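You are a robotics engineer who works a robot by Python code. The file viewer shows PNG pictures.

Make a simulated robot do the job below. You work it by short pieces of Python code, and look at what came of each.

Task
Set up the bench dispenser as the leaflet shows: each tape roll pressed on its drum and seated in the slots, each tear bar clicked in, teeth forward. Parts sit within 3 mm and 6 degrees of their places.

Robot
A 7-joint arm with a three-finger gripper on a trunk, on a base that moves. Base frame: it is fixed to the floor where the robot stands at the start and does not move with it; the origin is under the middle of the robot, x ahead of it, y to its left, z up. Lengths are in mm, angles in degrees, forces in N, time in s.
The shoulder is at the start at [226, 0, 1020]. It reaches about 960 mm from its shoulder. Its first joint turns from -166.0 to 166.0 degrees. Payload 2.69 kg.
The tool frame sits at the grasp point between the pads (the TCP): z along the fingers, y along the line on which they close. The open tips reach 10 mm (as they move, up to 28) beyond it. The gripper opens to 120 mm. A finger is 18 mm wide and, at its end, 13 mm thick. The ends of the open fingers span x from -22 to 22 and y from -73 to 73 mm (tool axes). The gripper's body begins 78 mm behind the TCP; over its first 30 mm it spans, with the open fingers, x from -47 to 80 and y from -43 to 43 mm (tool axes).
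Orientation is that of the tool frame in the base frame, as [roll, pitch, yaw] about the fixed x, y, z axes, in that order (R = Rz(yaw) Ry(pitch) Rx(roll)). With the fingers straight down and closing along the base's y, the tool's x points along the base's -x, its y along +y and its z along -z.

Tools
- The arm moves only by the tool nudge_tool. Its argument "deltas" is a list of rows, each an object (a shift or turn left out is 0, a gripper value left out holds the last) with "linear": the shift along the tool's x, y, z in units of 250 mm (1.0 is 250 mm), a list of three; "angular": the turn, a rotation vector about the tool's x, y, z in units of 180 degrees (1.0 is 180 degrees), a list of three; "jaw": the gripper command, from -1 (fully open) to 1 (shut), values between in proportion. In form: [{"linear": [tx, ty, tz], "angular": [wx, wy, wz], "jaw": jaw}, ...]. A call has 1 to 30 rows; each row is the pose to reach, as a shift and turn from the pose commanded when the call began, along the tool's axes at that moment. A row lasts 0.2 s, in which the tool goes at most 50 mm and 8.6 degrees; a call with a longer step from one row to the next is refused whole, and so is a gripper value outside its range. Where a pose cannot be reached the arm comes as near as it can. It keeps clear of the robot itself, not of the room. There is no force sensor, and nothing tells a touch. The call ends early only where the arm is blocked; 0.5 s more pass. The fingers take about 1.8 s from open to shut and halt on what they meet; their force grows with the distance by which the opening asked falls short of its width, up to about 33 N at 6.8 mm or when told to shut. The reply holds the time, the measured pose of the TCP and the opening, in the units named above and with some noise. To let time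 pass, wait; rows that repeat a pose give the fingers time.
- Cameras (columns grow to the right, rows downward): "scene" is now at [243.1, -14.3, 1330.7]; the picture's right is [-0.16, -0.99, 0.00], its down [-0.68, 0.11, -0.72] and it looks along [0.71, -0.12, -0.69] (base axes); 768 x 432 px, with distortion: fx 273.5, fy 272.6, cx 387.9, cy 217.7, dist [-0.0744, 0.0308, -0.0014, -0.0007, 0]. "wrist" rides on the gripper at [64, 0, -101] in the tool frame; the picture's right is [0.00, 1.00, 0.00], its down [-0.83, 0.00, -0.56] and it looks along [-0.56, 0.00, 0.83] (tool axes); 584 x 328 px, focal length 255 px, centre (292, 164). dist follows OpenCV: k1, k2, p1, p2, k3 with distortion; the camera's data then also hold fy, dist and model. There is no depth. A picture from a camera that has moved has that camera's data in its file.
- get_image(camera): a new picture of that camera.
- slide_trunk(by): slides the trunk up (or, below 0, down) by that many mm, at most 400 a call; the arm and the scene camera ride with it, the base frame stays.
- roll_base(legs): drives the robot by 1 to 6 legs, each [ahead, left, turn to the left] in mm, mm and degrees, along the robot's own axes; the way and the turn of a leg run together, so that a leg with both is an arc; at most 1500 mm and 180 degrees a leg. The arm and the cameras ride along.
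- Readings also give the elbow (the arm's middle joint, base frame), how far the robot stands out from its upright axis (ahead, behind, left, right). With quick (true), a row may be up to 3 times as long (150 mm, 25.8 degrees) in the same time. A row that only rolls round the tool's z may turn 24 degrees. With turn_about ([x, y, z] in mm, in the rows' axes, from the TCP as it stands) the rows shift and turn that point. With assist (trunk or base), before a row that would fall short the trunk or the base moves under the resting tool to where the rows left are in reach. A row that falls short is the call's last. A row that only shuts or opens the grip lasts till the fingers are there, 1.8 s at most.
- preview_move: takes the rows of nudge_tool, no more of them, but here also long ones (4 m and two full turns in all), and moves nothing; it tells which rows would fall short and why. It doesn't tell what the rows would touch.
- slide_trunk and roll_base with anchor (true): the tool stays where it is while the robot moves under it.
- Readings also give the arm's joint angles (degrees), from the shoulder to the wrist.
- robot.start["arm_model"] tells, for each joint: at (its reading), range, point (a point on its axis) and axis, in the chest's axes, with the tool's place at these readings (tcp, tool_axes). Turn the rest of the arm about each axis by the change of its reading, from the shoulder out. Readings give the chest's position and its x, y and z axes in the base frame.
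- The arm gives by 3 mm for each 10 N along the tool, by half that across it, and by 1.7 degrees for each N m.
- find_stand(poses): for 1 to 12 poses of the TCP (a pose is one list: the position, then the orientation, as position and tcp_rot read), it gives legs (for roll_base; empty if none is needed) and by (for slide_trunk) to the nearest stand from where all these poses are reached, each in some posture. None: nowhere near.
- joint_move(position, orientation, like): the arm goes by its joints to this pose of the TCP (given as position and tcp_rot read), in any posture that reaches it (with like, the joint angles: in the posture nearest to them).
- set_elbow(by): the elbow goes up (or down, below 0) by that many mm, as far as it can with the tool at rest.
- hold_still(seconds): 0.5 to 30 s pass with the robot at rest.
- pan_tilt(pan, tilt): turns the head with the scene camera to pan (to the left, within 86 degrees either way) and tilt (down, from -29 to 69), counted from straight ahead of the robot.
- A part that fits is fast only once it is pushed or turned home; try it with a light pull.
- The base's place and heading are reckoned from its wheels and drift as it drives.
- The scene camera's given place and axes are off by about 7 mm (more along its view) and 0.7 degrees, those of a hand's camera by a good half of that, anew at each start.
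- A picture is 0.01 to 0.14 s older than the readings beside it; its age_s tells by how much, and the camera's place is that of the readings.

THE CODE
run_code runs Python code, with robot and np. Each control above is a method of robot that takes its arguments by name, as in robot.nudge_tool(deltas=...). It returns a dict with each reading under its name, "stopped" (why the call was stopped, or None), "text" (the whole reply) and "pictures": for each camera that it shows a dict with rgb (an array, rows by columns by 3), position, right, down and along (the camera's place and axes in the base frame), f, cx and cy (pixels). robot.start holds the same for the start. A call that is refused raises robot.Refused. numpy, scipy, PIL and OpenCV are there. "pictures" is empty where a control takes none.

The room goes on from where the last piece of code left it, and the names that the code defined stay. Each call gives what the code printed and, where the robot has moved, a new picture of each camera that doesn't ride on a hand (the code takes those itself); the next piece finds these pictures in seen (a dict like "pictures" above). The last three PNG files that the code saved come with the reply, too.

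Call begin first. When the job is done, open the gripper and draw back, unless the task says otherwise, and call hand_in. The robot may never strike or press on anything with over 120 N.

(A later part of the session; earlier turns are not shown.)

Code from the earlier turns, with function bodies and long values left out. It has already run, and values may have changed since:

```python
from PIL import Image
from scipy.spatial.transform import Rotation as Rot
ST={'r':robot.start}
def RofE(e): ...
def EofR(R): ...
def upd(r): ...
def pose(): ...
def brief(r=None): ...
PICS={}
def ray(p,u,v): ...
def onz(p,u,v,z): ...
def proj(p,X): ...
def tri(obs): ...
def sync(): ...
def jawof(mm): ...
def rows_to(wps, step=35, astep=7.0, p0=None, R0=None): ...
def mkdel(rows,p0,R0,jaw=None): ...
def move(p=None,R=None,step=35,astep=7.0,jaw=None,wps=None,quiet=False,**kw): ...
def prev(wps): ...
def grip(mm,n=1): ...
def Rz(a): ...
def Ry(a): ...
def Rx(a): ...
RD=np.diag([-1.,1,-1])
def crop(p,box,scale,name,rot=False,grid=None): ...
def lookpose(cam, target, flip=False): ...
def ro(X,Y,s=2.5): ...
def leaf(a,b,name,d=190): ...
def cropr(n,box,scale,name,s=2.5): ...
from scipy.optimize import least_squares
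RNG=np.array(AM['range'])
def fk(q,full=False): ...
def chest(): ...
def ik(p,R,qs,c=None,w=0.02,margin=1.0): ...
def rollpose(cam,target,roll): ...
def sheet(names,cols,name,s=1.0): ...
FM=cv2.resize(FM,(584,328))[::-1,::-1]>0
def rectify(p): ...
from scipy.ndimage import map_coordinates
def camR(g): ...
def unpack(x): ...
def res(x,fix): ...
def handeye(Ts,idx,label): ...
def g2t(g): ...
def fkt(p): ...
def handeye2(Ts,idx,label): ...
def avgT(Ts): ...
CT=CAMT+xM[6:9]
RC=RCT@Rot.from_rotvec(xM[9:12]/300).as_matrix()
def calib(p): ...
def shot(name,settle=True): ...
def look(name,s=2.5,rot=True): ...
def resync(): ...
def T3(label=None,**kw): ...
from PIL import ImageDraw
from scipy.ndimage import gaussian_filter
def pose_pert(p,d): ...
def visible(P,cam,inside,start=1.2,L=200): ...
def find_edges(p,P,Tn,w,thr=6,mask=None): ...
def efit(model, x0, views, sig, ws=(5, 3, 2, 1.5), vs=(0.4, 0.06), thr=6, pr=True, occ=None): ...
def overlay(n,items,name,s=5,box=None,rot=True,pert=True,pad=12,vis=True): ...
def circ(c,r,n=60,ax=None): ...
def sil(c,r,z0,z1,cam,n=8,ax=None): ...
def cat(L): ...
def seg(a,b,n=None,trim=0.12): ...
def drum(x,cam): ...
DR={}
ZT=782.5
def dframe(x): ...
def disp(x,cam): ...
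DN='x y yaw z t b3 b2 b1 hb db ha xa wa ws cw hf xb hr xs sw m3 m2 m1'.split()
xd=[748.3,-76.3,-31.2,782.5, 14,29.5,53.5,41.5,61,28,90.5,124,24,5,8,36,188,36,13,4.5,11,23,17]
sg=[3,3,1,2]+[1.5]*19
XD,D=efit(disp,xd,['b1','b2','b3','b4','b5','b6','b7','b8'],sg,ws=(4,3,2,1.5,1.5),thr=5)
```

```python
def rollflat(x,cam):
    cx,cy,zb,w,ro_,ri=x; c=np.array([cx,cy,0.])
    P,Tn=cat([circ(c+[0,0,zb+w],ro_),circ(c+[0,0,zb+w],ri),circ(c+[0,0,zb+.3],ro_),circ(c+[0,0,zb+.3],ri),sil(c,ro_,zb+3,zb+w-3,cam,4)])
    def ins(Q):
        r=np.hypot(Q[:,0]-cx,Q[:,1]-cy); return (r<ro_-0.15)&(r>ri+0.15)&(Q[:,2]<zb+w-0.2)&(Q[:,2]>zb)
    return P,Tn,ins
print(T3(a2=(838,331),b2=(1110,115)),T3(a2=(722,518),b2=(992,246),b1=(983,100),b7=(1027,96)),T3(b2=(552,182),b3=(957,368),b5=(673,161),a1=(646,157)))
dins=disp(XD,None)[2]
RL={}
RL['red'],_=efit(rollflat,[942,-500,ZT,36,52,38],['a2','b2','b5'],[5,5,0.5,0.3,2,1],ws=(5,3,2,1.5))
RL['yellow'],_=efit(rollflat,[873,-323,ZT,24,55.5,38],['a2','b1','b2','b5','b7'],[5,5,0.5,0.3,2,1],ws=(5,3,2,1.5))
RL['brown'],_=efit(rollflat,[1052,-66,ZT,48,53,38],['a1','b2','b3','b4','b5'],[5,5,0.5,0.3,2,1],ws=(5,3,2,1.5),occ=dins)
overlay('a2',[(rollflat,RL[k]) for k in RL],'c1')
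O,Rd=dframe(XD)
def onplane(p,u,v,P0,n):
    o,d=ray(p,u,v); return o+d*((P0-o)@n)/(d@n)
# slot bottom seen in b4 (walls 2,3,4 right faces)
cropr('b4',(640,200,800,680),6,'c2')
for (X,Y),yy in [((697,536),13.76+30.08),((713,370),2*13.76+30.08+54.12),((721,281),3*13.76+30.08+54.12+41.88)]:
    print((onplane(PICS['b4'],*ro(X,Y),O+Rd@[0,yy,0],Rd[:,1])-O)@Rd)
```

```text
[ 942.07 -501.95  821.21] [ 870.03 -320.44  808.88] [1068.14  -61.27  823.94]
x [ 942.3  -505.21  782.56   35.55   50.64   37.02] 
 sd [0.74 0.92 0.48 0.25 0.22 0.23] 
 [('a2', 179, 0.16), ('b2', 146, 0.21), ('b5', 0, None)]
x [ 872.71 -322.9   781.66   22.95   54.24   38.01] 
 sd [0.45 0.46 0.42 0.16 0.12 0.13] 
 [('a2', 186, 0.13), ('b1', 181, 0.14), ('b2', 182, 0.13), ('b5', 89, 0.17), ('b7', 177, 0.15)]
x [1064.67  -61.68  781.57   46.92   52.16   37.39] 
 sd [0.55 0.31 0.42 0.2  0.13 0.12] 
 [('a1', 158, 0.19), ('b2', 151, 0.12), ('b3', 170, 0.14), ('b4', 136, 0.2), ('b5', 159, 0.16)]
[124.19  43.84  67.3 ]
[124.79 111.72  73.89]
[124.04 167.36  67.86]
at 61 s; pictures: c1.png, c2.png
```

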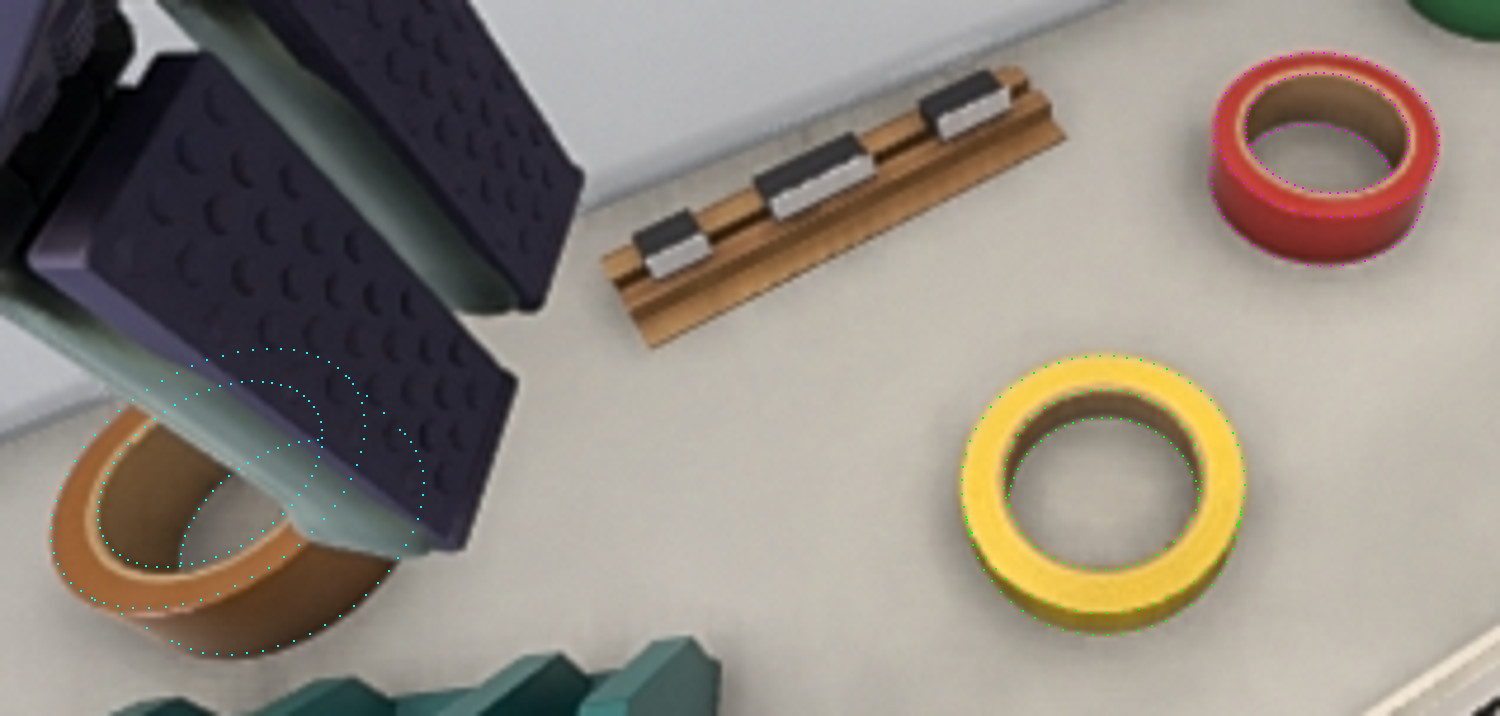

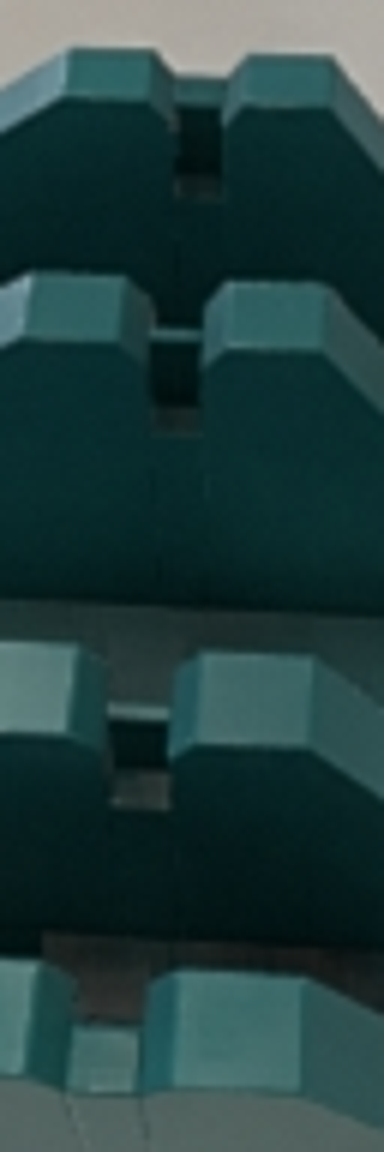

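```python
resync()
move([620,-60,1000],Rz(0)@RD)
for o in [108,102,80,50,22,0]:
    grip(o,2); p=shot('g%d'%o)
grip(120); shot('g120')
sheet(['g120','g108','g102','g80'],2,'c1',1.25); sheet(['g50','g22','g0'],2,'c2',1.25)
```

```text
t 64.6 pos [619.2, -60.6, 997.2] rot [-179.8, -0.2, 179.8] open 119.9 J [-51.6, 105.0, 66.1, 114.0, 65.7, 104.5, 111.4] stop None
t 65.3 pos [619.0, -61.0, 997.3] rot [-179.8, -0.2, 179.8] open 108.1 J [-51.6, 105.0, 66.1, 113.9, 65.7, 104.5, 111.3] stop None
t 66.6 pos [619.0, -61.0, 997.3] rot [-179.8, -0.2, 179.8] open 102.1 J [-51.6, 105.0, 66.1, 114.0, 65.7, 104.5, 111.3] stop None
t 68.1 pos [619.0, -61.0, 997.3] rot [-179.8, -0.2, 179.8] open 79.8 J [-51.6, 105.0, 66.1, 114.0, 65.7, 104.5, 111.3] stop None
t 69.6 pos [619.0, -61.0, 997.3] rot [-179.8, -0.2, 179.8] open 50.0 J [-51.6, 105.0, 66.1, 114.0, 65.7, 104.5, 111.3] stop None
t 71.2 pos [619.0, -61.0, 997.3] rot [-179.8, -0.2, 179.8] open 21.6 J [-51.6, 105.0, 66.1, 114.0, 65.7, 104.5, 111.3] stop None
t 72.6 pos [619.0, -61.0, 997.3] rot [-179.8, -0.2, 179.8] open 0.0 J [-51.6, 105.0, 66.1, 114.0, 65.7, 104.5, 111.3] stop None
t 74.9 pos [619.0, -61.0, 997.3] rot [-179.8, -0.2, 179.8] open 120.0 J [-51.6, 105.0, 66.1, 114.0, 65.7, 104.5, 111.3] stop None
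at 75 s; pictures: scene, c1.png, c2.png
```

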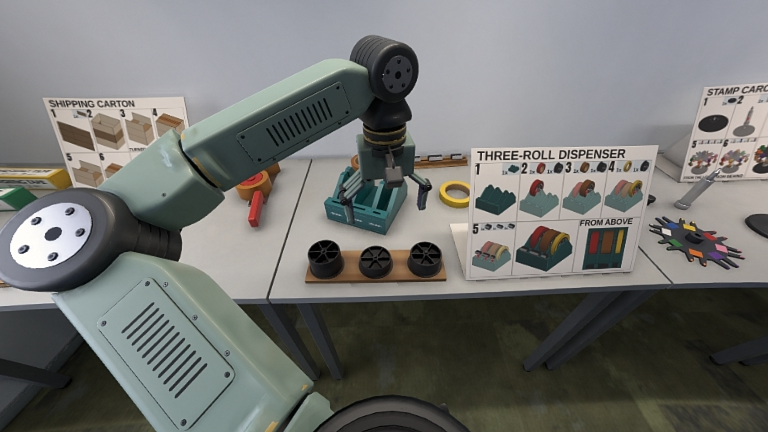

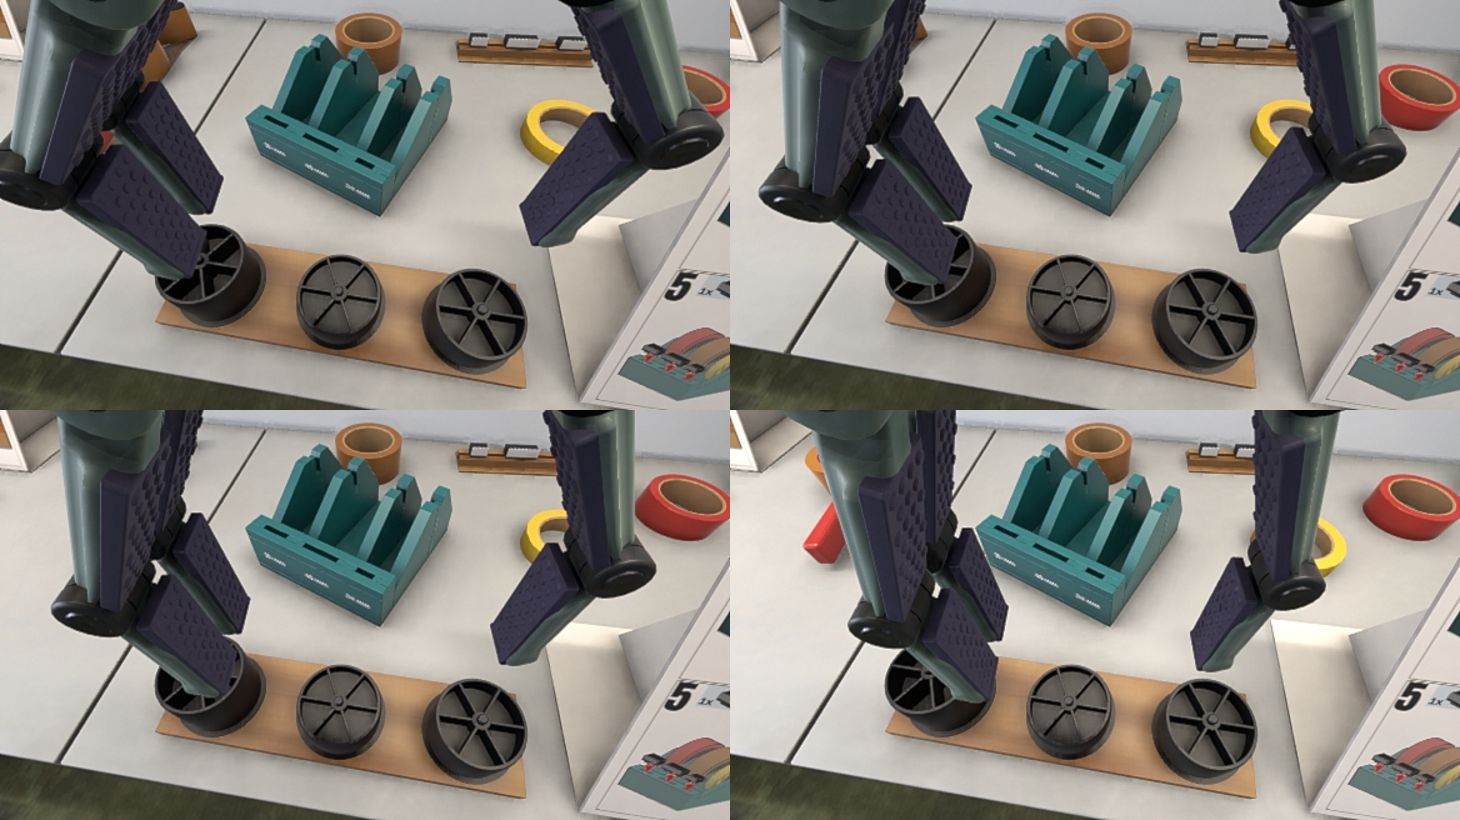

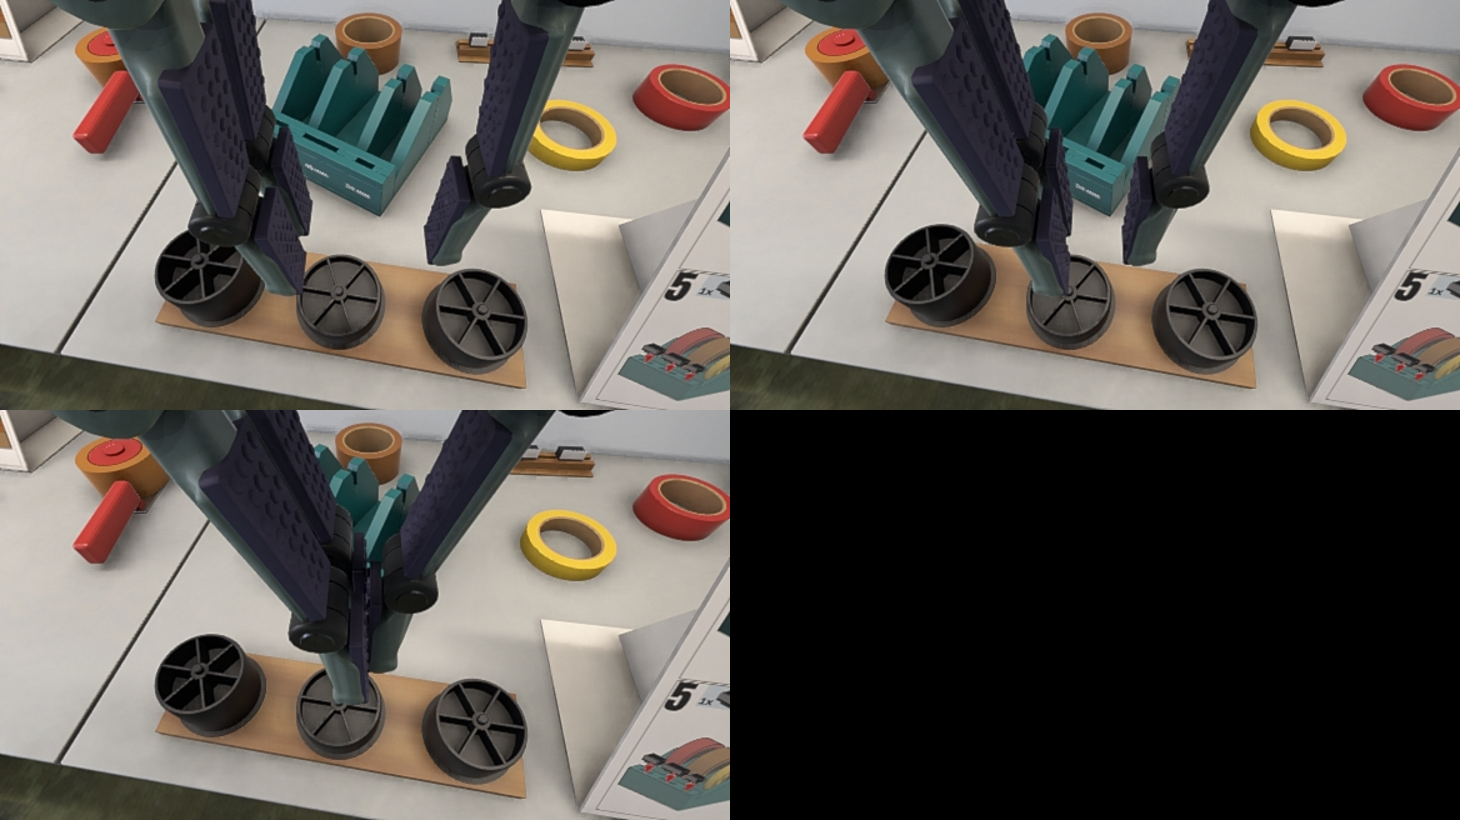

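```python
TC=dict(position=CT,right=RC[:,0],down=RC[:,1],along=RC[:,2],f=254.55,cx=291.58,cy=163.42)
def sh(X,Y): return ro(X%730,Y%410,1.25)
for o,pp in {120:[(520,205),(533,245),(192,276),(206,232),(223,176)],108:[(1229,213),(1240,251),(945,282),(956,240)],102:[(491,627),(502,664),(221,695),(232,653)],80:[(1190,636),(1200,670),(988,701),(998,662)],50:[(424,230),(431,263),(301,293),(306,256)],22:[(1124,229),(1129,263),(1066,293)]}.items():
    a=[onplane(TC,*sh(*q_),np.array([0,(-1 if i<2 else 1)*o/2,0]),np.array([0,1.,0])) for i,q_ in enumerate(pp)]
    b=[onplane(TC,*sh(*q_),np.array([xx,0,0]),np.array([1,0.,0])) for xx,q_ in zip([-8,8,21,5,-21],pp)]
    print(o,'by y',np.array(a).round(1).tolist(),'\n    by x',np.array(b).round(1).tolist())
LF=np.array([[570.7,-238,782],[719,-256,1043],[760,-261,782]]); Lyv=np.array([-0.135,-0.991,0])
def leafpts():
    out=[]
    for a,b in [(LF[0],LF[1]),(LF[1],LF[2])]:
        for s in np.linspace(0,1,16):
            for t in np.linspace(0,400,21): out.append(a+(b-a)*s+Lyv*t)
    return np.array(out)
LP=leafpts()
def armpts(q,c):
    t,R,pts,ax=fk(q,True); sh_=pts[1]; el=pts[3]; wr=pts[5]
    el0=pts[2]+ax[2]*(360-108)
    L=[(sh_+(el0-sh_)*s,65) for s in np.linspace(0,1,8)]+[(el,75)]+[(el0+(wr-el0)*s,52) for s in np.linspace(0,1,9)]+[(wr,58)]+[(t-R[:,2]*s,52) for s in (200,170,140,110)]+[(t+R@[85,0,-115],38)]
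    return np.array([l[0] for l in L])+c,np.array([l[1] for l in L])
WALL0=np.array([1189,140.]);WN=np.array([0.991,-0.135])
EDGE0=np.array([575.,0])
def clear(q,c):
    P,r=armpts(q,c)
    dl=(np.linalg.norm(P[:,None]-LP[None],axis=2).min(1)-r).min()
    dw=(-(P[:,:2]-WALL0)@WN-r).min()
    dx=-(P[:,:2]-EDGE0)@WN; dz=P[:,2]-ZT
    dt=(np.where(dx>0,np.hypot(dx,np.maximum(dz,0)),dz)-r).min()
    return round(dl),round(dw),round(dt)
qn=np.array(ST['r']['joint angles'])
for bx,by in [(0,0),(150,0),(200,0),(200,-100),(200,-200)]:
    c=np.array([127+bx,by,1020.]); q=qn; print(bx,by)
    for nm,p_,yw in [('redup',[942,-505,950],-8),('red',[942,-505,803],-8),('yel',[873,-323,800],-8),('brown',[1065,-62,812],-8),('drumR',[630,-153,815],-8)]:
        q,e1,e2=ik(p_,Rz(yw)@RD,q,c); print('  ',nm,q.round(),round(e1,1),round(e2,1),clear(q,c))
```

```text
120 by y [[-9.4, -60.0, 9.4], [8.1, -60.0, 9.1], [20.3, 60.0, 10.6], [3.2, 60.0, 10.4], [-22.9, 60.0, 9.4]] 
    by x [[-8.0, -58.8, 7.3], [8.0, -60.1, 9.3], [21.0, 59.0, 8.9], [5.0, 58.1, 7.0], [-21.0, 58.6, 7.1]]
108 by y [[-9.6, -54.0, 15.6], [7.8, -54.0, 14.9], [20.5, 54.0, 15.7], [4.0, 54.0, 15.1]] 
    by x [[-8.0, -52.8, 13.1], [8.0, -53.8, 14.4], [21.0, 53.4, 14.5], [5.0, 53.1, 13.2]]
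102 by y [[-8.5, -51.0, 17.0], [8.7, -51.0, 15.5], [22.0, 51.0, 14.5], [5.7, 51.0, 14.3]] 
    by x [[-8.0, -50.6, 16.2], [8.0, -51.7, 17.0], [21.0, 52.4, 17.5], [5.0, 51.7, 15.7]]
80 by y [[-8.2, -40.0, 24.0], [9.5, -40.0, 19.5], [21.7, 40.0, 21.6], [4.7, 40.0, 24.1]] 
    by x [[-8.0, -39.9, 23.6], [8.0, -41.1, 22.8], [21.0, 40.7, 23.7], [5.0, 39.8, 23.4]]
50 by y [[-7.7, -25.0, 26.8], [10.6, -25.0, 20.2], [20.7, 25.0, 26.6], [4.8, 25.0, 27.4]] 
    by x [[-8.0, -25.1, 27.4], [8.0, -26.3, 26.1], [21.0, 24.8, 25.6], [5.0, 24.9, 26.9]]
22 by y [[-2.3, -11.0, 16.5], [17.4, -11.0, 4.8], [22.3, 11.0, 21.3]] 
    by x [[-8.0, -12.0, 26.7], [8.0, -13.3, 26.3], [21.0, 11.4, 25.2]]
0 0
   redup [ 30. 101.  97.  11.  83.  79. 147.] 82.3 20.8 (23, 212, 195)
   red [ 30.  91.  99.  11.  83.  71. 147.] 76.6 18.7 (-44, 205, 67)
   yel [ 18.  93.  99.  17.  81.  90. 153.] 0.0 0.0 (-12, 193, 75)
   brown [ -4.  92.  93.  18.  90.  76. 171.] 58.6 15.1 (191, 130, 79)
   drumR [-38. 103.  93. 118.  80.  81. 110.] 0.0 0.0 (44, 456, 91)
150 0
   redup [ 36. 103.  94.  11.  84.  96. 141.] 25.6 6.5 (24, 137, 215)
   red [ 36.  92.  96.  11.  84.  86. 141.] 16.8 4.3 (-38, 127, 78)
   yel [ -7.  97.  96.  81.  82.  85. 115.] 0.0 0.0 (18, 193, 76)
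   brown [-17.  95.  96.  45.  82.  89. 160.] 0.0 0.0 (256, 38, 87)
   drumR [-41. 101.  88. 143.  81.  83.  87.] 0.0 0.0 (44, 451, 91)
200 0
   redup [ 39. 104.  95.  11.  83. 100. 138.] 8.2 2.1 (-3, 113, 204)
   red [ 35.  93.  96.  20.  84.  90. 134.] 0.0 0.0 (-52, 100, 79)
   yel [-10.  96.  94.  92.  84.  86. 106.] 0.0 0.0 (18, 193, 76)
   brown [-28.  95.  94.  66.  84.  89. 150.] 0.0 0.0 (275, 38, 87)
   drumR [-37. 106.  88. 146.  77.  79.  80.] 10.8 2.7 (33, 391, 92)
200 -100
   redup [ 11. 103.  85.  53.  82. 102. 123.] 0.0 0.0 (20, 100, 198)
   red [  8.  92.  90.  61.  88.  91. 119.] 0.0 0.0 (19, 100, 79)
   yel [-25.  92.  89. 104.  88.  90. 109.] 0.0 0.0 (18, 193, 76)
   brown [-37.  92.  89.  67.  88.  92. 158.] 0.0 0.0 (207, 38, 87)
   drumR [-60. 108.  89. 146.  70.  78. 105.] 33.0 8.2 (32, 391, 93)
200 -200
   redup [ -7. 103.  82.  73.  79. 101. 120.] 0.0 0.0 (34, 100, 194)
   red [ -9.  92.  90.  79.  88.  90. 118.] 0.0 0.0 (28, 100, 79)
   yel [-40.  92.  89. 112.  88.  90. 117.] 0.0 0.0 (18, 193, 76)
   brown [-43.  93.  90.  62.  88.  92. 169.] 0.0 0.0 (150, 38, 87)
   drumR [-87. 105.  88. 146.  72.  82. 131.] 33.7 8.4 (57, 393, 93)
at 75 s; pictures: none, as the robot has not moved
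```

```python
def tipz(o): return float(np.interp(o,[0,22,50,80,102,108,120],[25,27,27.5,23.5,17,15.3,10]))
def ik3(p,R,qs,j3,c):
    def f(q):
        pp,RR=fk(q); return np.r_[pp+c-np.array(p),np.degrees(Rot.from_matrix(R.T@RR).as_rotvec())*4,(q[2]-j3)*1.0,0.005*(q-qs)]
    qs=np.clip(qs,RNG[:,0]+1.1,RNG[:,1]-1.1)
    s=least_squares(f,qs,bounds=(RNG[:,0]+1,RNG[:,1]-1),max_nfev=60); e=f(s.x); return s.x,np.linalg.norm(e[:6])
for bx,by in [(200,-200),(250,-200),(250,-100),(250,-300)]:
    c=np.array([127+bx,by,1020.]); print(bx,by)
    for z in (803,950):
      q=np.array([-9,92,90,79,88,90,118.])
      for j3 in (80,95,110,130):
        q,e=ik3([942,-505,z],Rz(-8)@RD,q,j3,c); print('  ',z,q.round(),round(e,1),clear(q,c),(fk(q,True)[2][3]+c).round())
```

```text
200 -200
   803 [ -8.  84.  80.  79.  98.  99. 118.] 0.0 (21, 100, 79) [ 787. -182.  989.]
   803 [ -9.  96.  95.  79.  83.  86. 118.] 0.0 (28, 100, 78) [ 786. -179. 1057.]
   803 [ -6. 108. 110.  79.  68.  75. 121.] 0.0 (38, 100, 78) [ 775. -195. 1120.]
   803 [  1. 120. 130.  79.  48.  63. 129.] 0.0 (68, 100, 78) [ 749. -234. 1181.]
   950 [ -7. 102.  80.  73.  81. 103. 120.] 0.0 (29, 100, 193) [ 780. -193. 1100.]
   950 [ -7. 113.  95.  73.  67.  92. 123.] 0.0 (63, 100, 201) [ 761. -193. 1158.]
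   950 [ -5. 123. 110.  73.  53.  83. 128.] 0.0 (93, 100, 201) [ 738. -207. 1206.]
   950 [ -3. 123. 113.  70.  51.  84. 130.] 6.7 (90, 91, 201) [ 738. -217. 1205.]
250 -200
   803 [-11.  83.  80.  91.  97. 100. 110.] 0.0 (28, 100, 79) [ 835. -164.  980.]
   803 [-12.  98.  95.  91.  82.  85. 110.] 0.0 (39, 100, 78) [ 834. -161. 1065.]
   803 [ -9. 112. 110.  91.  67.  71. 114.] 0.0 (48, 100, 78) [ 817. -181. 1141.]
   803 [ -2. 123. 126.  90.  51.  60. 121.] 1.3 (63, 98, 78) [ 791. -220. 1199.]
   950 [-10. 103.  80.  85.  77. 101. 112.] 0.0 (41, 100, 183) [ 826. -171. 1109.]
   950 [-11. 117.  95.  85.  63.  88. 116.] 0.0 (66, 100, 183) [ 800. -172. 1181.]
   950 [-10. 123. 103.  84.  55.  83. 120.] 2.0 (77, 97, 183) [ 785. -183. 1210.]
   950 [ -8. 123. 104.  82.  54.  83. 121.] 7.3 (75, 91, 183) [ 785. -189. 1209.]
250 -100
   803 [  5.  85.  80.  74.  98.  98. 110.] 0.0 (65, 100, 79) [ 832. -163.  993.]
   803 [  4.  96.  95.  74.  83.  87. 110.] 0.0 (73, 100, 78) [ 832. -161. 1054.]
   803 [  7. 107. 110.  74.  68.  76. 113.] 0.0 (72, 100, 78) [ 820. -172. 1111.]
   803 [ 14. 118. 130.  74.  48.  65. 120.] 0.0 (78, 100, 78) [ 791. -203. 1168.]
   950 [  7. 101.  80.  67.  83. 103. 112.] 0.0 (65, 100, 185) [ 822. -175. 1097.]
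   950 [  6. 111.  95.  67.  68.  94. 115.] 0.0 (83, 100, 187) [ 808. -171. 1149.]
   950 [  8. 120. 110.  67.  54.  86. 119.] 0.0 (100, 100, 187) [ 785. -179. 1192.]
   950 [ 12. 123. 117.  65.  48.  84. 122.] 6.0 (100, 93, 187) [ 775. -193. 1202.]
250 -300
   803 [-26.  81.  80. 102.  97. 102. 114.] 0.0 (-17, 100, 79) [ 813. -174.  971.]
   803 [-27.  99.  95. 102.  82.  83. 114.] 0.0 (10, 100, 78) [ 810. -170. 1076.]
   803 [-23. 116. 110. 102.  67.  67. 119.] 0.0 (37, 100, 78) [ 793. -201. 1166.]
   803 [-19. 123. 119. 101.  58.  60. 123.] 3.1 (54, 97, 76) [ 782. -229. 1202.]
   950 [-27. 106.  80.  96.  73.  98. 116.] 0.0 (20, 100, 179) [ 801. -177. 1126.]
   950 [-27. 123.  95.  96.  57.  83. 123.] 0.0 (65, 100, 179) [ 763. -192. 1213.]
   950 [-27. 123.  96.  95.  57.  83. 124.] 3.3 (64, 96, 179) [ 764. -195. 1213.]
   950 [-26. 123.  97.  94.  56.  83. 124.] 7.9 (63, 91, 179) [ 766. -199. 1213.]
at 75 s; pictures: none, as the robot has not moved
```

```python
r=upd(robot.pan_tilt(pan=-20,tilt=69)); print(r['text'])
resync()
move([600,-120,1000],Rz(0)@RD@Ry(55)); look('base1',2)
print(robot.find_stand(poses=[[942,-505,803,180,0,172],[942,-505,950,180,0,172]])['text'])
```

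```text
time_s: 76.7
position: [619.0, -61.0, 997.3]
tcp_rot: [-179.8, -0.2, 179.8]
opening: 120.0
joint angles: [-51.6, 105.0, 66.1, 114.0, 65.7, 104.5, 111.3]
elbow: [466.0, 248.7, 1129.7]
trunk travel left (down, up): [-597.0, 16.0]
robot x, y, heading: [0.4, 0.3, 0.0]
stands out: [667.0, 306.0, 315.0, 306.0]
chest position: [126.1, -0.2, 1020.2]
chest axes: [[1.0, 0.0, 0.0], [0.0, 1.0, 0.0], [0.0, 0.0, 1.0]]
head pan, tilt: [-20.1, 68.7]
t 79.3 pos [600.8, -118.2, 1002.3] rot [-179.9, -54.5, 179.8] open 120.0 J [-25.9, 123.4, 113.3, 81.5, 13.8, 115.4, 132.4] stop None
base1 T [ 600.9  -118.59 1002.2 ] [ 179.89  -54.36 -179.91] open 120.0
legs: [[300.0, -150.0, 0.0]]
by: 0.0
at 80 s; pictures: scene, base1.png
```

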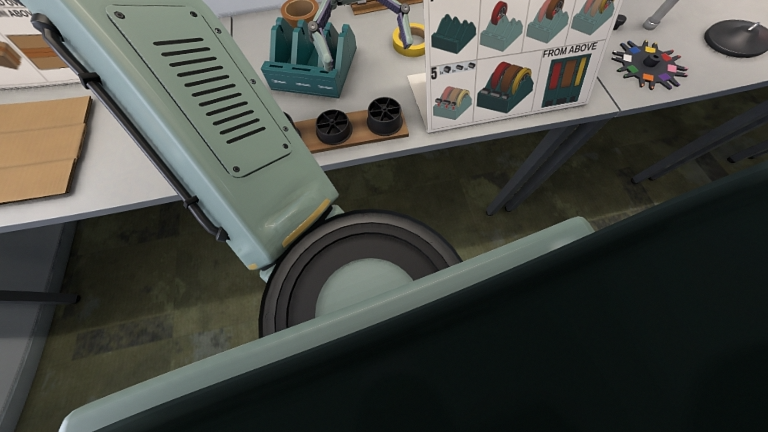

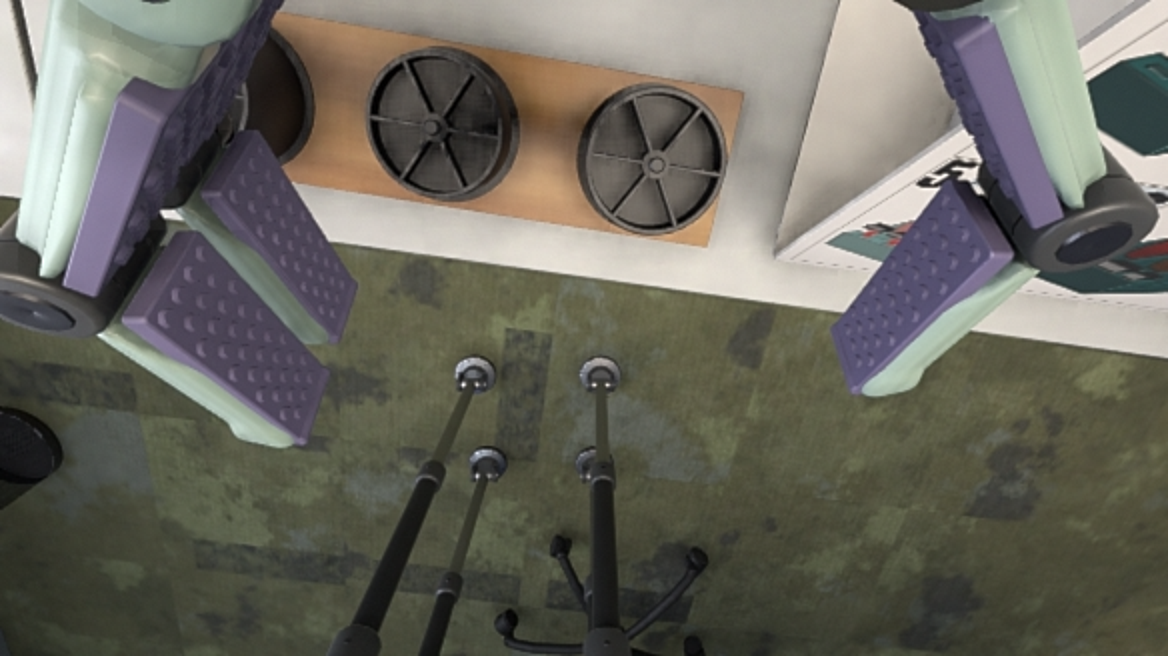

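```python
upd(robot.pan_tilt(pan=-12,tilt=50))
resync()
move([620,-60,1030],Rz(-8)@RD)
def drive(legs,**kw):
    r=upd(robot.roll_base(legs=legs,**kw)); print(r['text']); resync(); return r
drive([[250,-100,0]])
look('c1')
```

```text
t 83.6 pos [621.1, -60.4, 1029.0] rot [-179.8, 0.1, 172.2] open 120.0 J [-54.9, 115.7, 67.8, 110.5, 57.8, 99.4, 124.2] stop None
time_s: 85.7
position: [864.2, -161.7, 1030.7]
tcp_rot: [-179.9, -0.1, 172.4]
opening: 120.0
joint angles: [-54.8, 115.7, 67.9, 110.4, 57.7, 99.5, 124.3]
elbow: [679.6, 140.3, 1185.5]
trunk travel left (down, up): [-596.0, 17.0]
robot x, y, heading: [244.8, -103.2, 0.3]
stands out: [669.0, 306.0, 309.0, 306.0]
chest position: [369.6, -101.6, 1018.6]
chest axes: [[1.0, 0.0029, -0.0003], [-0.0029, 1.0, 0.0002], [0.0003, -0.0002, 1.0]]
head pan, tilt: [-11.9, 49.9]
c1 T [ 864.04 -161.09 1030.79] [-179.89   -0.08  172.49] open 120.0
at 87 s; pictures: scene, c1.png
```

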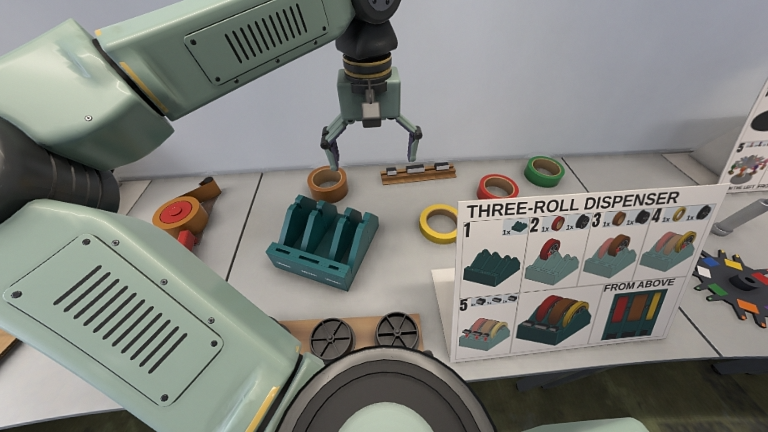

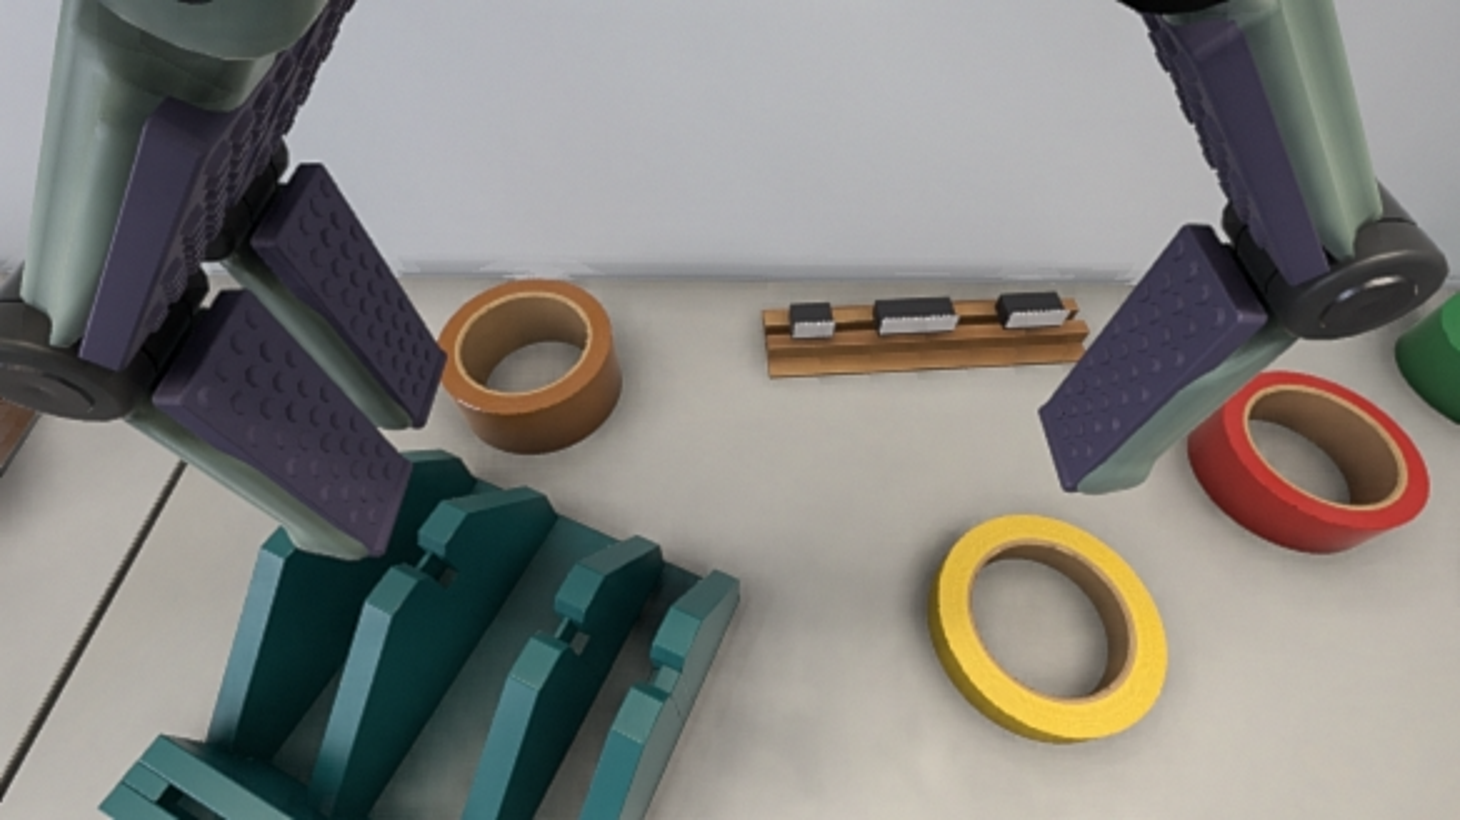

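```python
def fitdisp(views,x0,s=(4,4,1,1),ws=(6,4,2,1.5),**kw):
    x,D=efit(disp,x0,views,list(s)+[0]*19,ws=ws,thr=5,pr=False,**kw); print('disp',x[:4],'D',D.round(2).tolist()); return x
xx=fitdisp(['c1'],XD); print(XD[:4])
def st():
    r=ST['r']; print('J',r['joint angles'],'elbow',r['elbow'],'clear(leaflet,wall,table)',clear(np.array(r['joint angles']),chest()[0]))
move([930,-330,990],Rz(-8)@RD); look('c2'); st()
resync()
move([942,-505,900],Rz(-8)@RD); look('c3'); st()
x,_=efit(rollflat,RL['red'],['c1','c2','c3'],[5,5,1,0.3,1,1],ws=(6,4,2,1.5)); RL['red2']=x
```

```text
disp [747.05 -74.74 -30.96 782.7 ] D [[0.0, -0.01, -0.08, 0.0, 0.0, 0.0]]
[747.47 -75.76 -31.13 782.19]
t 88.5 pos [930.0, -329.7, 990.7] rot [180.0, -0.1, 172.0] open 120.0 J [-23.3, 113.3, 81.6, 91.6, 66.3, 97.1, 116.7] stop None
c2 T [ 929.76 -328.76  990.26] [-179.99    0.04  172.07] open 120.0
J [-23.4, 113.3, 81.6, 91.7, 66.4, 97.0, 116.7] elbow [786.4, -0.8, 1166.2] clear(leaflet,wall,table) (109, 136, 188)
t 91.3 pos [942.0, -506.3, 902.0] rot [179.9, -0.1, 171.9] open 120.0 J [5.3, 105.4, 93.4, 69.6, 74.5, 92.3, 113.5] stop None
c3 T [ 941.82 -504.92  901.55] [179.98   0.07 172.07] open 120.0
J [5.2, 105.4, 93.4, 69.7, 74.5, 92.2, 113.4] elbow [813.0, -165.4, 1113.7] clear(leaflet,wall,table) (71, 101, 176)
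x [ 945.64 -508.38  779.73   34.74   51.6    37.77] 
 sd [0.36 0.42 0.58 0.21 0.14 0.11] 
 [('c1', 148, 0.16), ('c2', 157, 0.22), ('c3', 170, 0.16)]
at 92 s; pictures: scene, c2.png, c3.png
```

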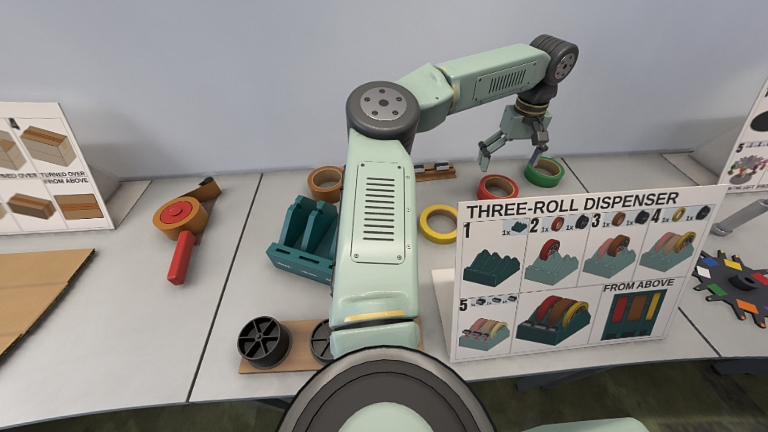

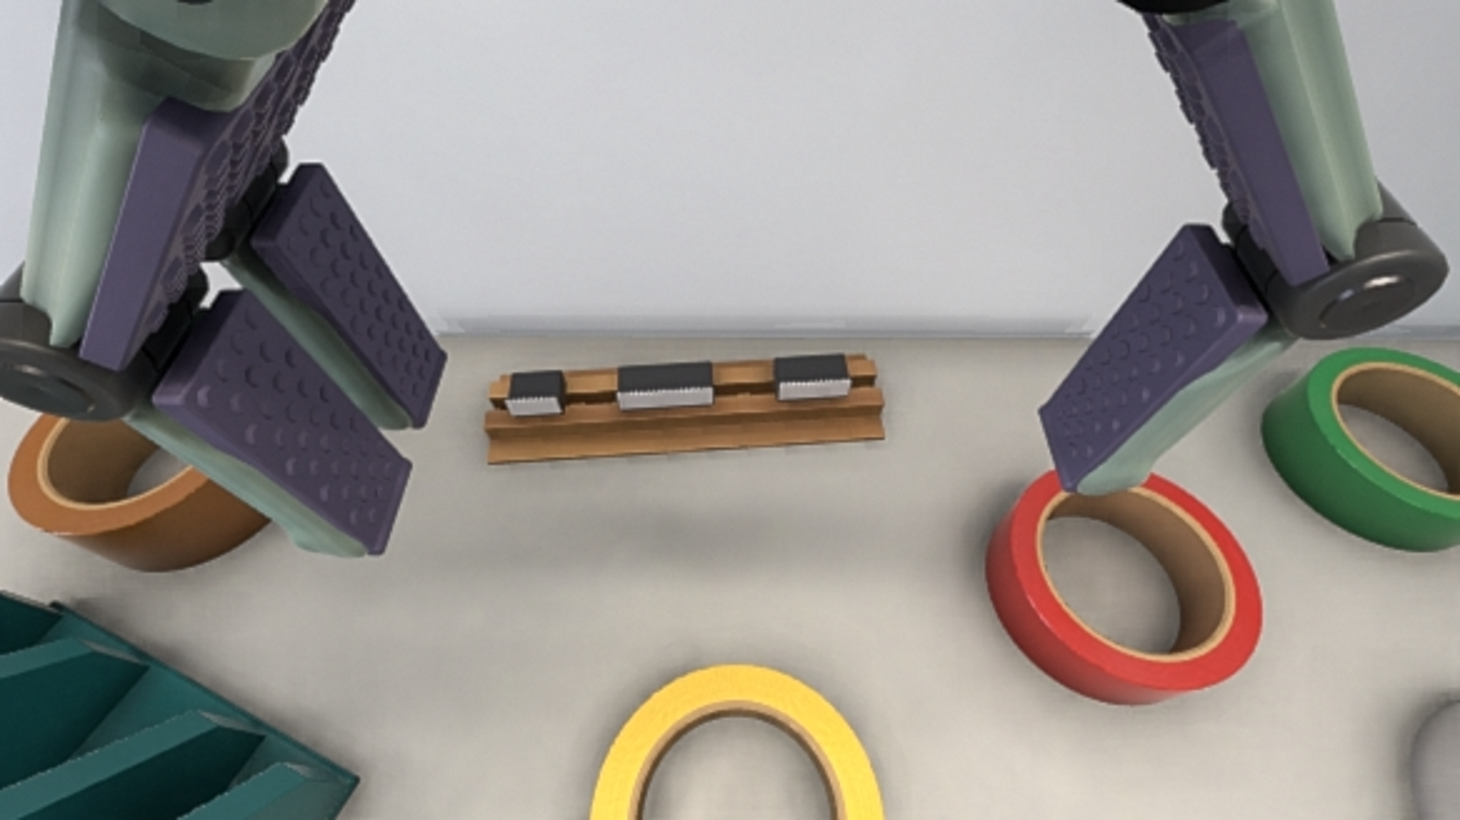

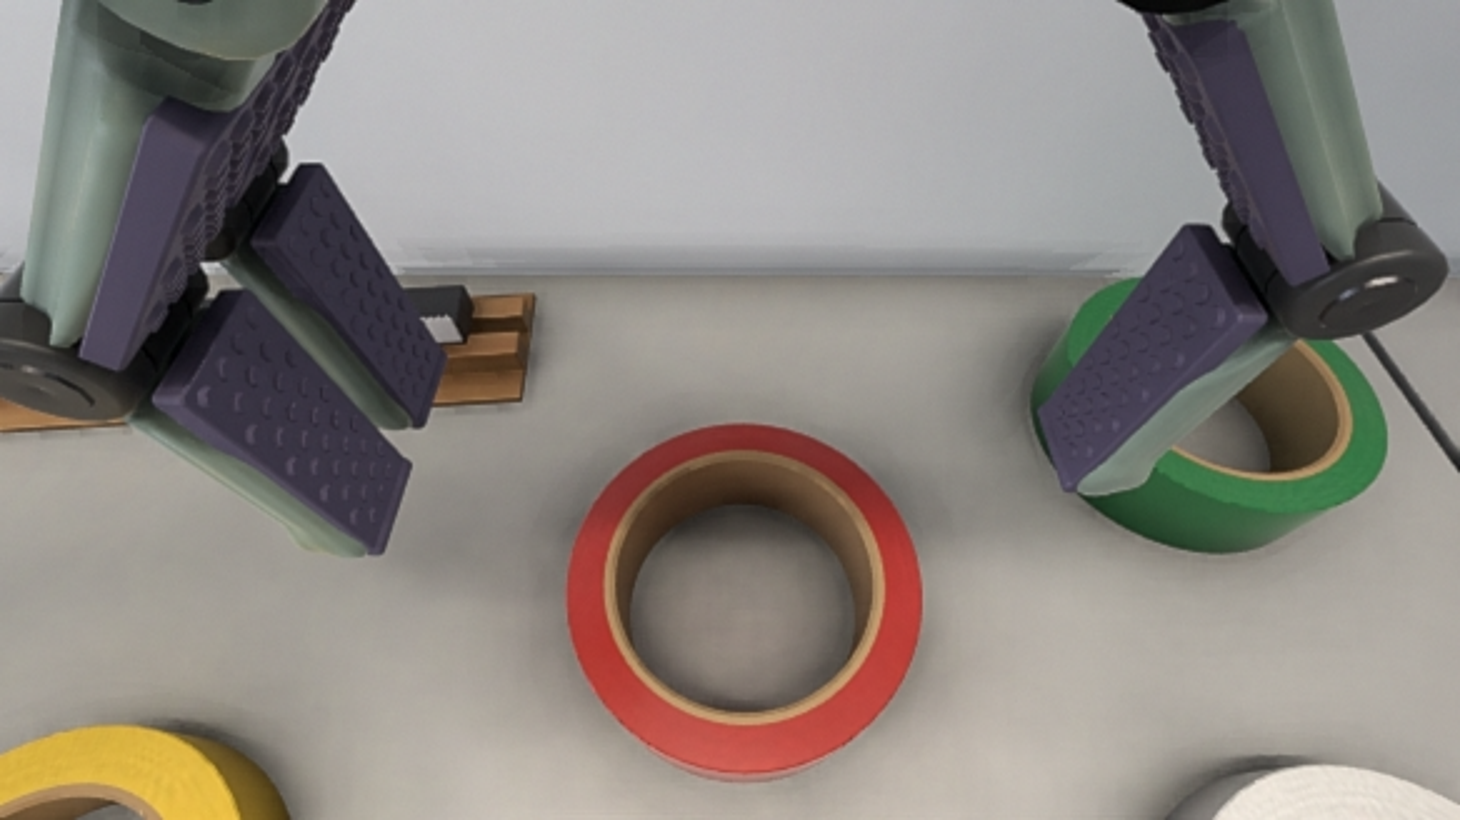

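```python
def err(p,R):
    t,Rm=PICS['_']['T']; return t-np.array(p),np.degrees(Rot.from_matrix(Rm@R.T).as_rotvec())
def goto(p,R,tol=0.7,atol=0.25,step=25,n=3,pr=True):
    for i in range(n):
        r=move(p,R,step=step,quiet=True); resync(); e,a=err(p,R)
        if r['stopped'] or (np.linalg.norm(e)<tol and np.linalg.norm(a)<atol): break
    if pr: print('goto',np.array(p),'err',e,a,'n',i+1)
    return r
resync()
Rg=Rz(-8)@RD
goto([945.6,-508.4,845],Rg); look('c4')
x,_=efit(rollflat,RL['red2'],['c2','c3','c4'],[5,5,1,0.3,1,1],ws=(4,2,1.5)); RL['red2']=x
goto([x[0],x[1],806],Rg,step=15); look('c5'); st()
```

```text
goto [ 945.6 -508.4  845. ] err [-0.4  -0.53 -0.22] [ 0.02 -0.05  0.03] n 3
c4 T [ 945.23 -508.93  844.78] [179.98   0.04 172.07] open 120.0
x [ 945.9  -508.7   778.73   34.39   51.88   37.94] 
 sd [0.38 0.4  0.69 0.23 0.17 0.13] 
 [('c2', 158, 0.18), ('c3', 170, 0.12), ('c4', 6, 0.86)]
goto [ 945.9 -508.7  806. ] err [-1.    0.63 -0.44] [ 0.   -0.07  0.03] n 3
c5 T [ 944.9  -508.06  805.56] [179.99   0.06 172.03] open 120.0
J [5.3, 98.2, 98.2, 71.6, 79.7, 84.9, 112.3] elbow [821.9, -170.2, 1065.0] clear(leaflet,wall,table) (62, 97, 80)
at 101 s; pictures: scene, c4.png, c5.png
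```

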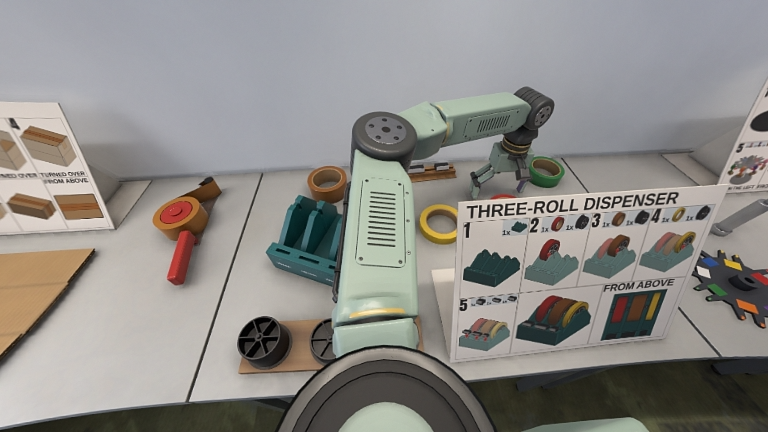

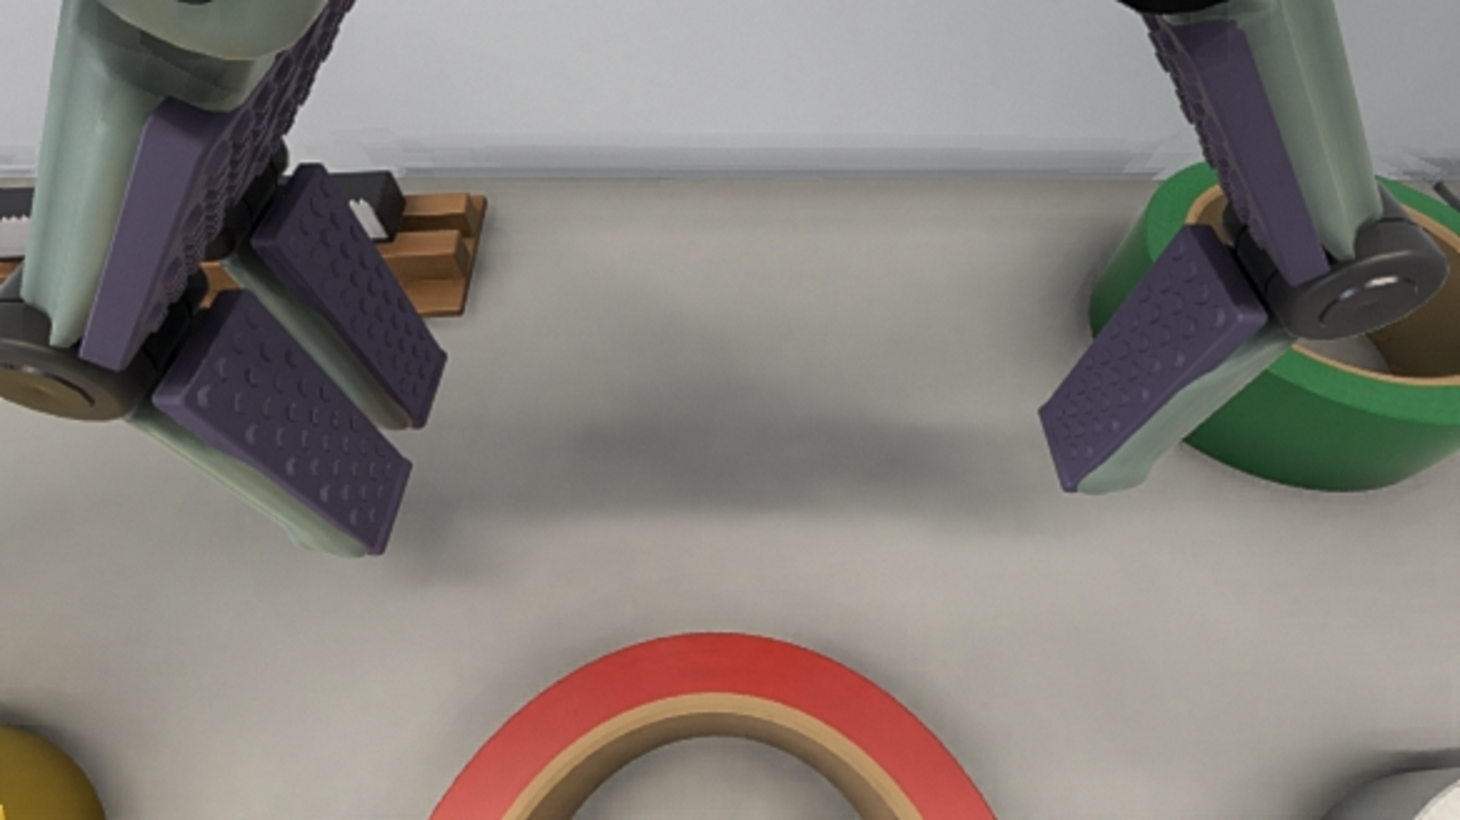

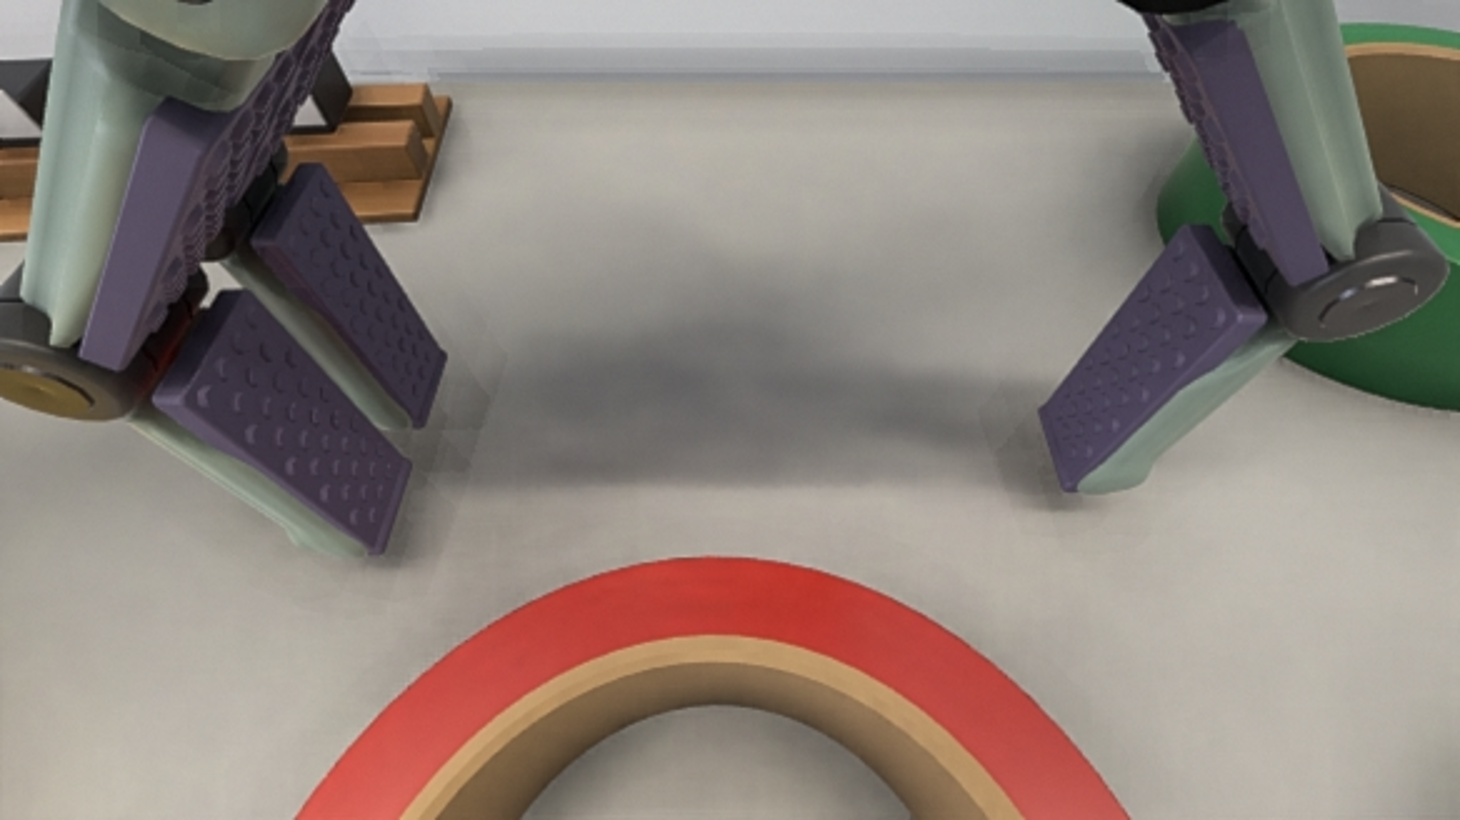

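```python
print('holder corner',T3('hc',c2=(884,439),c3=(522,401),c4=(463,315),c5=(416,220)))
move([945,-508,920],Rg,step=20); look('c6'); st()
resync()
move([900,-500,920],Rg@Ry(8),step=20); look('c7'); st()
print(onz(PICS['c4'],*ro(717,632),815),onz(PICS['c5'],*ro(717,556),815))
```

```text
hc [1042.31 -429.67  778.32] [0.3 0.4 0.2 0.4]
holder corner [1042.31 -429.67  778.32]
t 102.6 pos [944.4, -507.8, 920.7] rot [-180.0, 0.1, 172.0] open 120.0 J [6.1, 106.3, 92.3, 67.6, 74.1, 94.1, 114.3] stop None
c6 T [ 944.14 -507.14  919.66] [179.97   0.11 172.09] open 120.0
J [6.1, 106.3, 92.3, 67.5, 74.2, 94.1, 114.3] elbow [812.4, -174.6, 1119.1] clear(leaflet,wall,table) (70, 98, 188)
t 104.6 pos [901.5, -500.4, 921.8] rot [179.9, -8.1, 171.7] open 120.0 J [5.0, 106.4, 91.3, 70.4, 66.6, 97.3, 111.8] stop None
c7 T [ 900.42 -500.5   921.4 ] [179.88  -8.2  171.8 ] open 120.0
J [5.1, 106.3, 91.3, 70.3, 66.6, 97.4, 111.9] elbow [811.6, -164.9, 1114.8] clear(leaflet,wall,table) (72, 109, 186)
[ 917.63 -502.31  815.  ] [ 917.3  -502.17  815.  ]
at 105 s; pictures: scene, c6.png, c7.png
```

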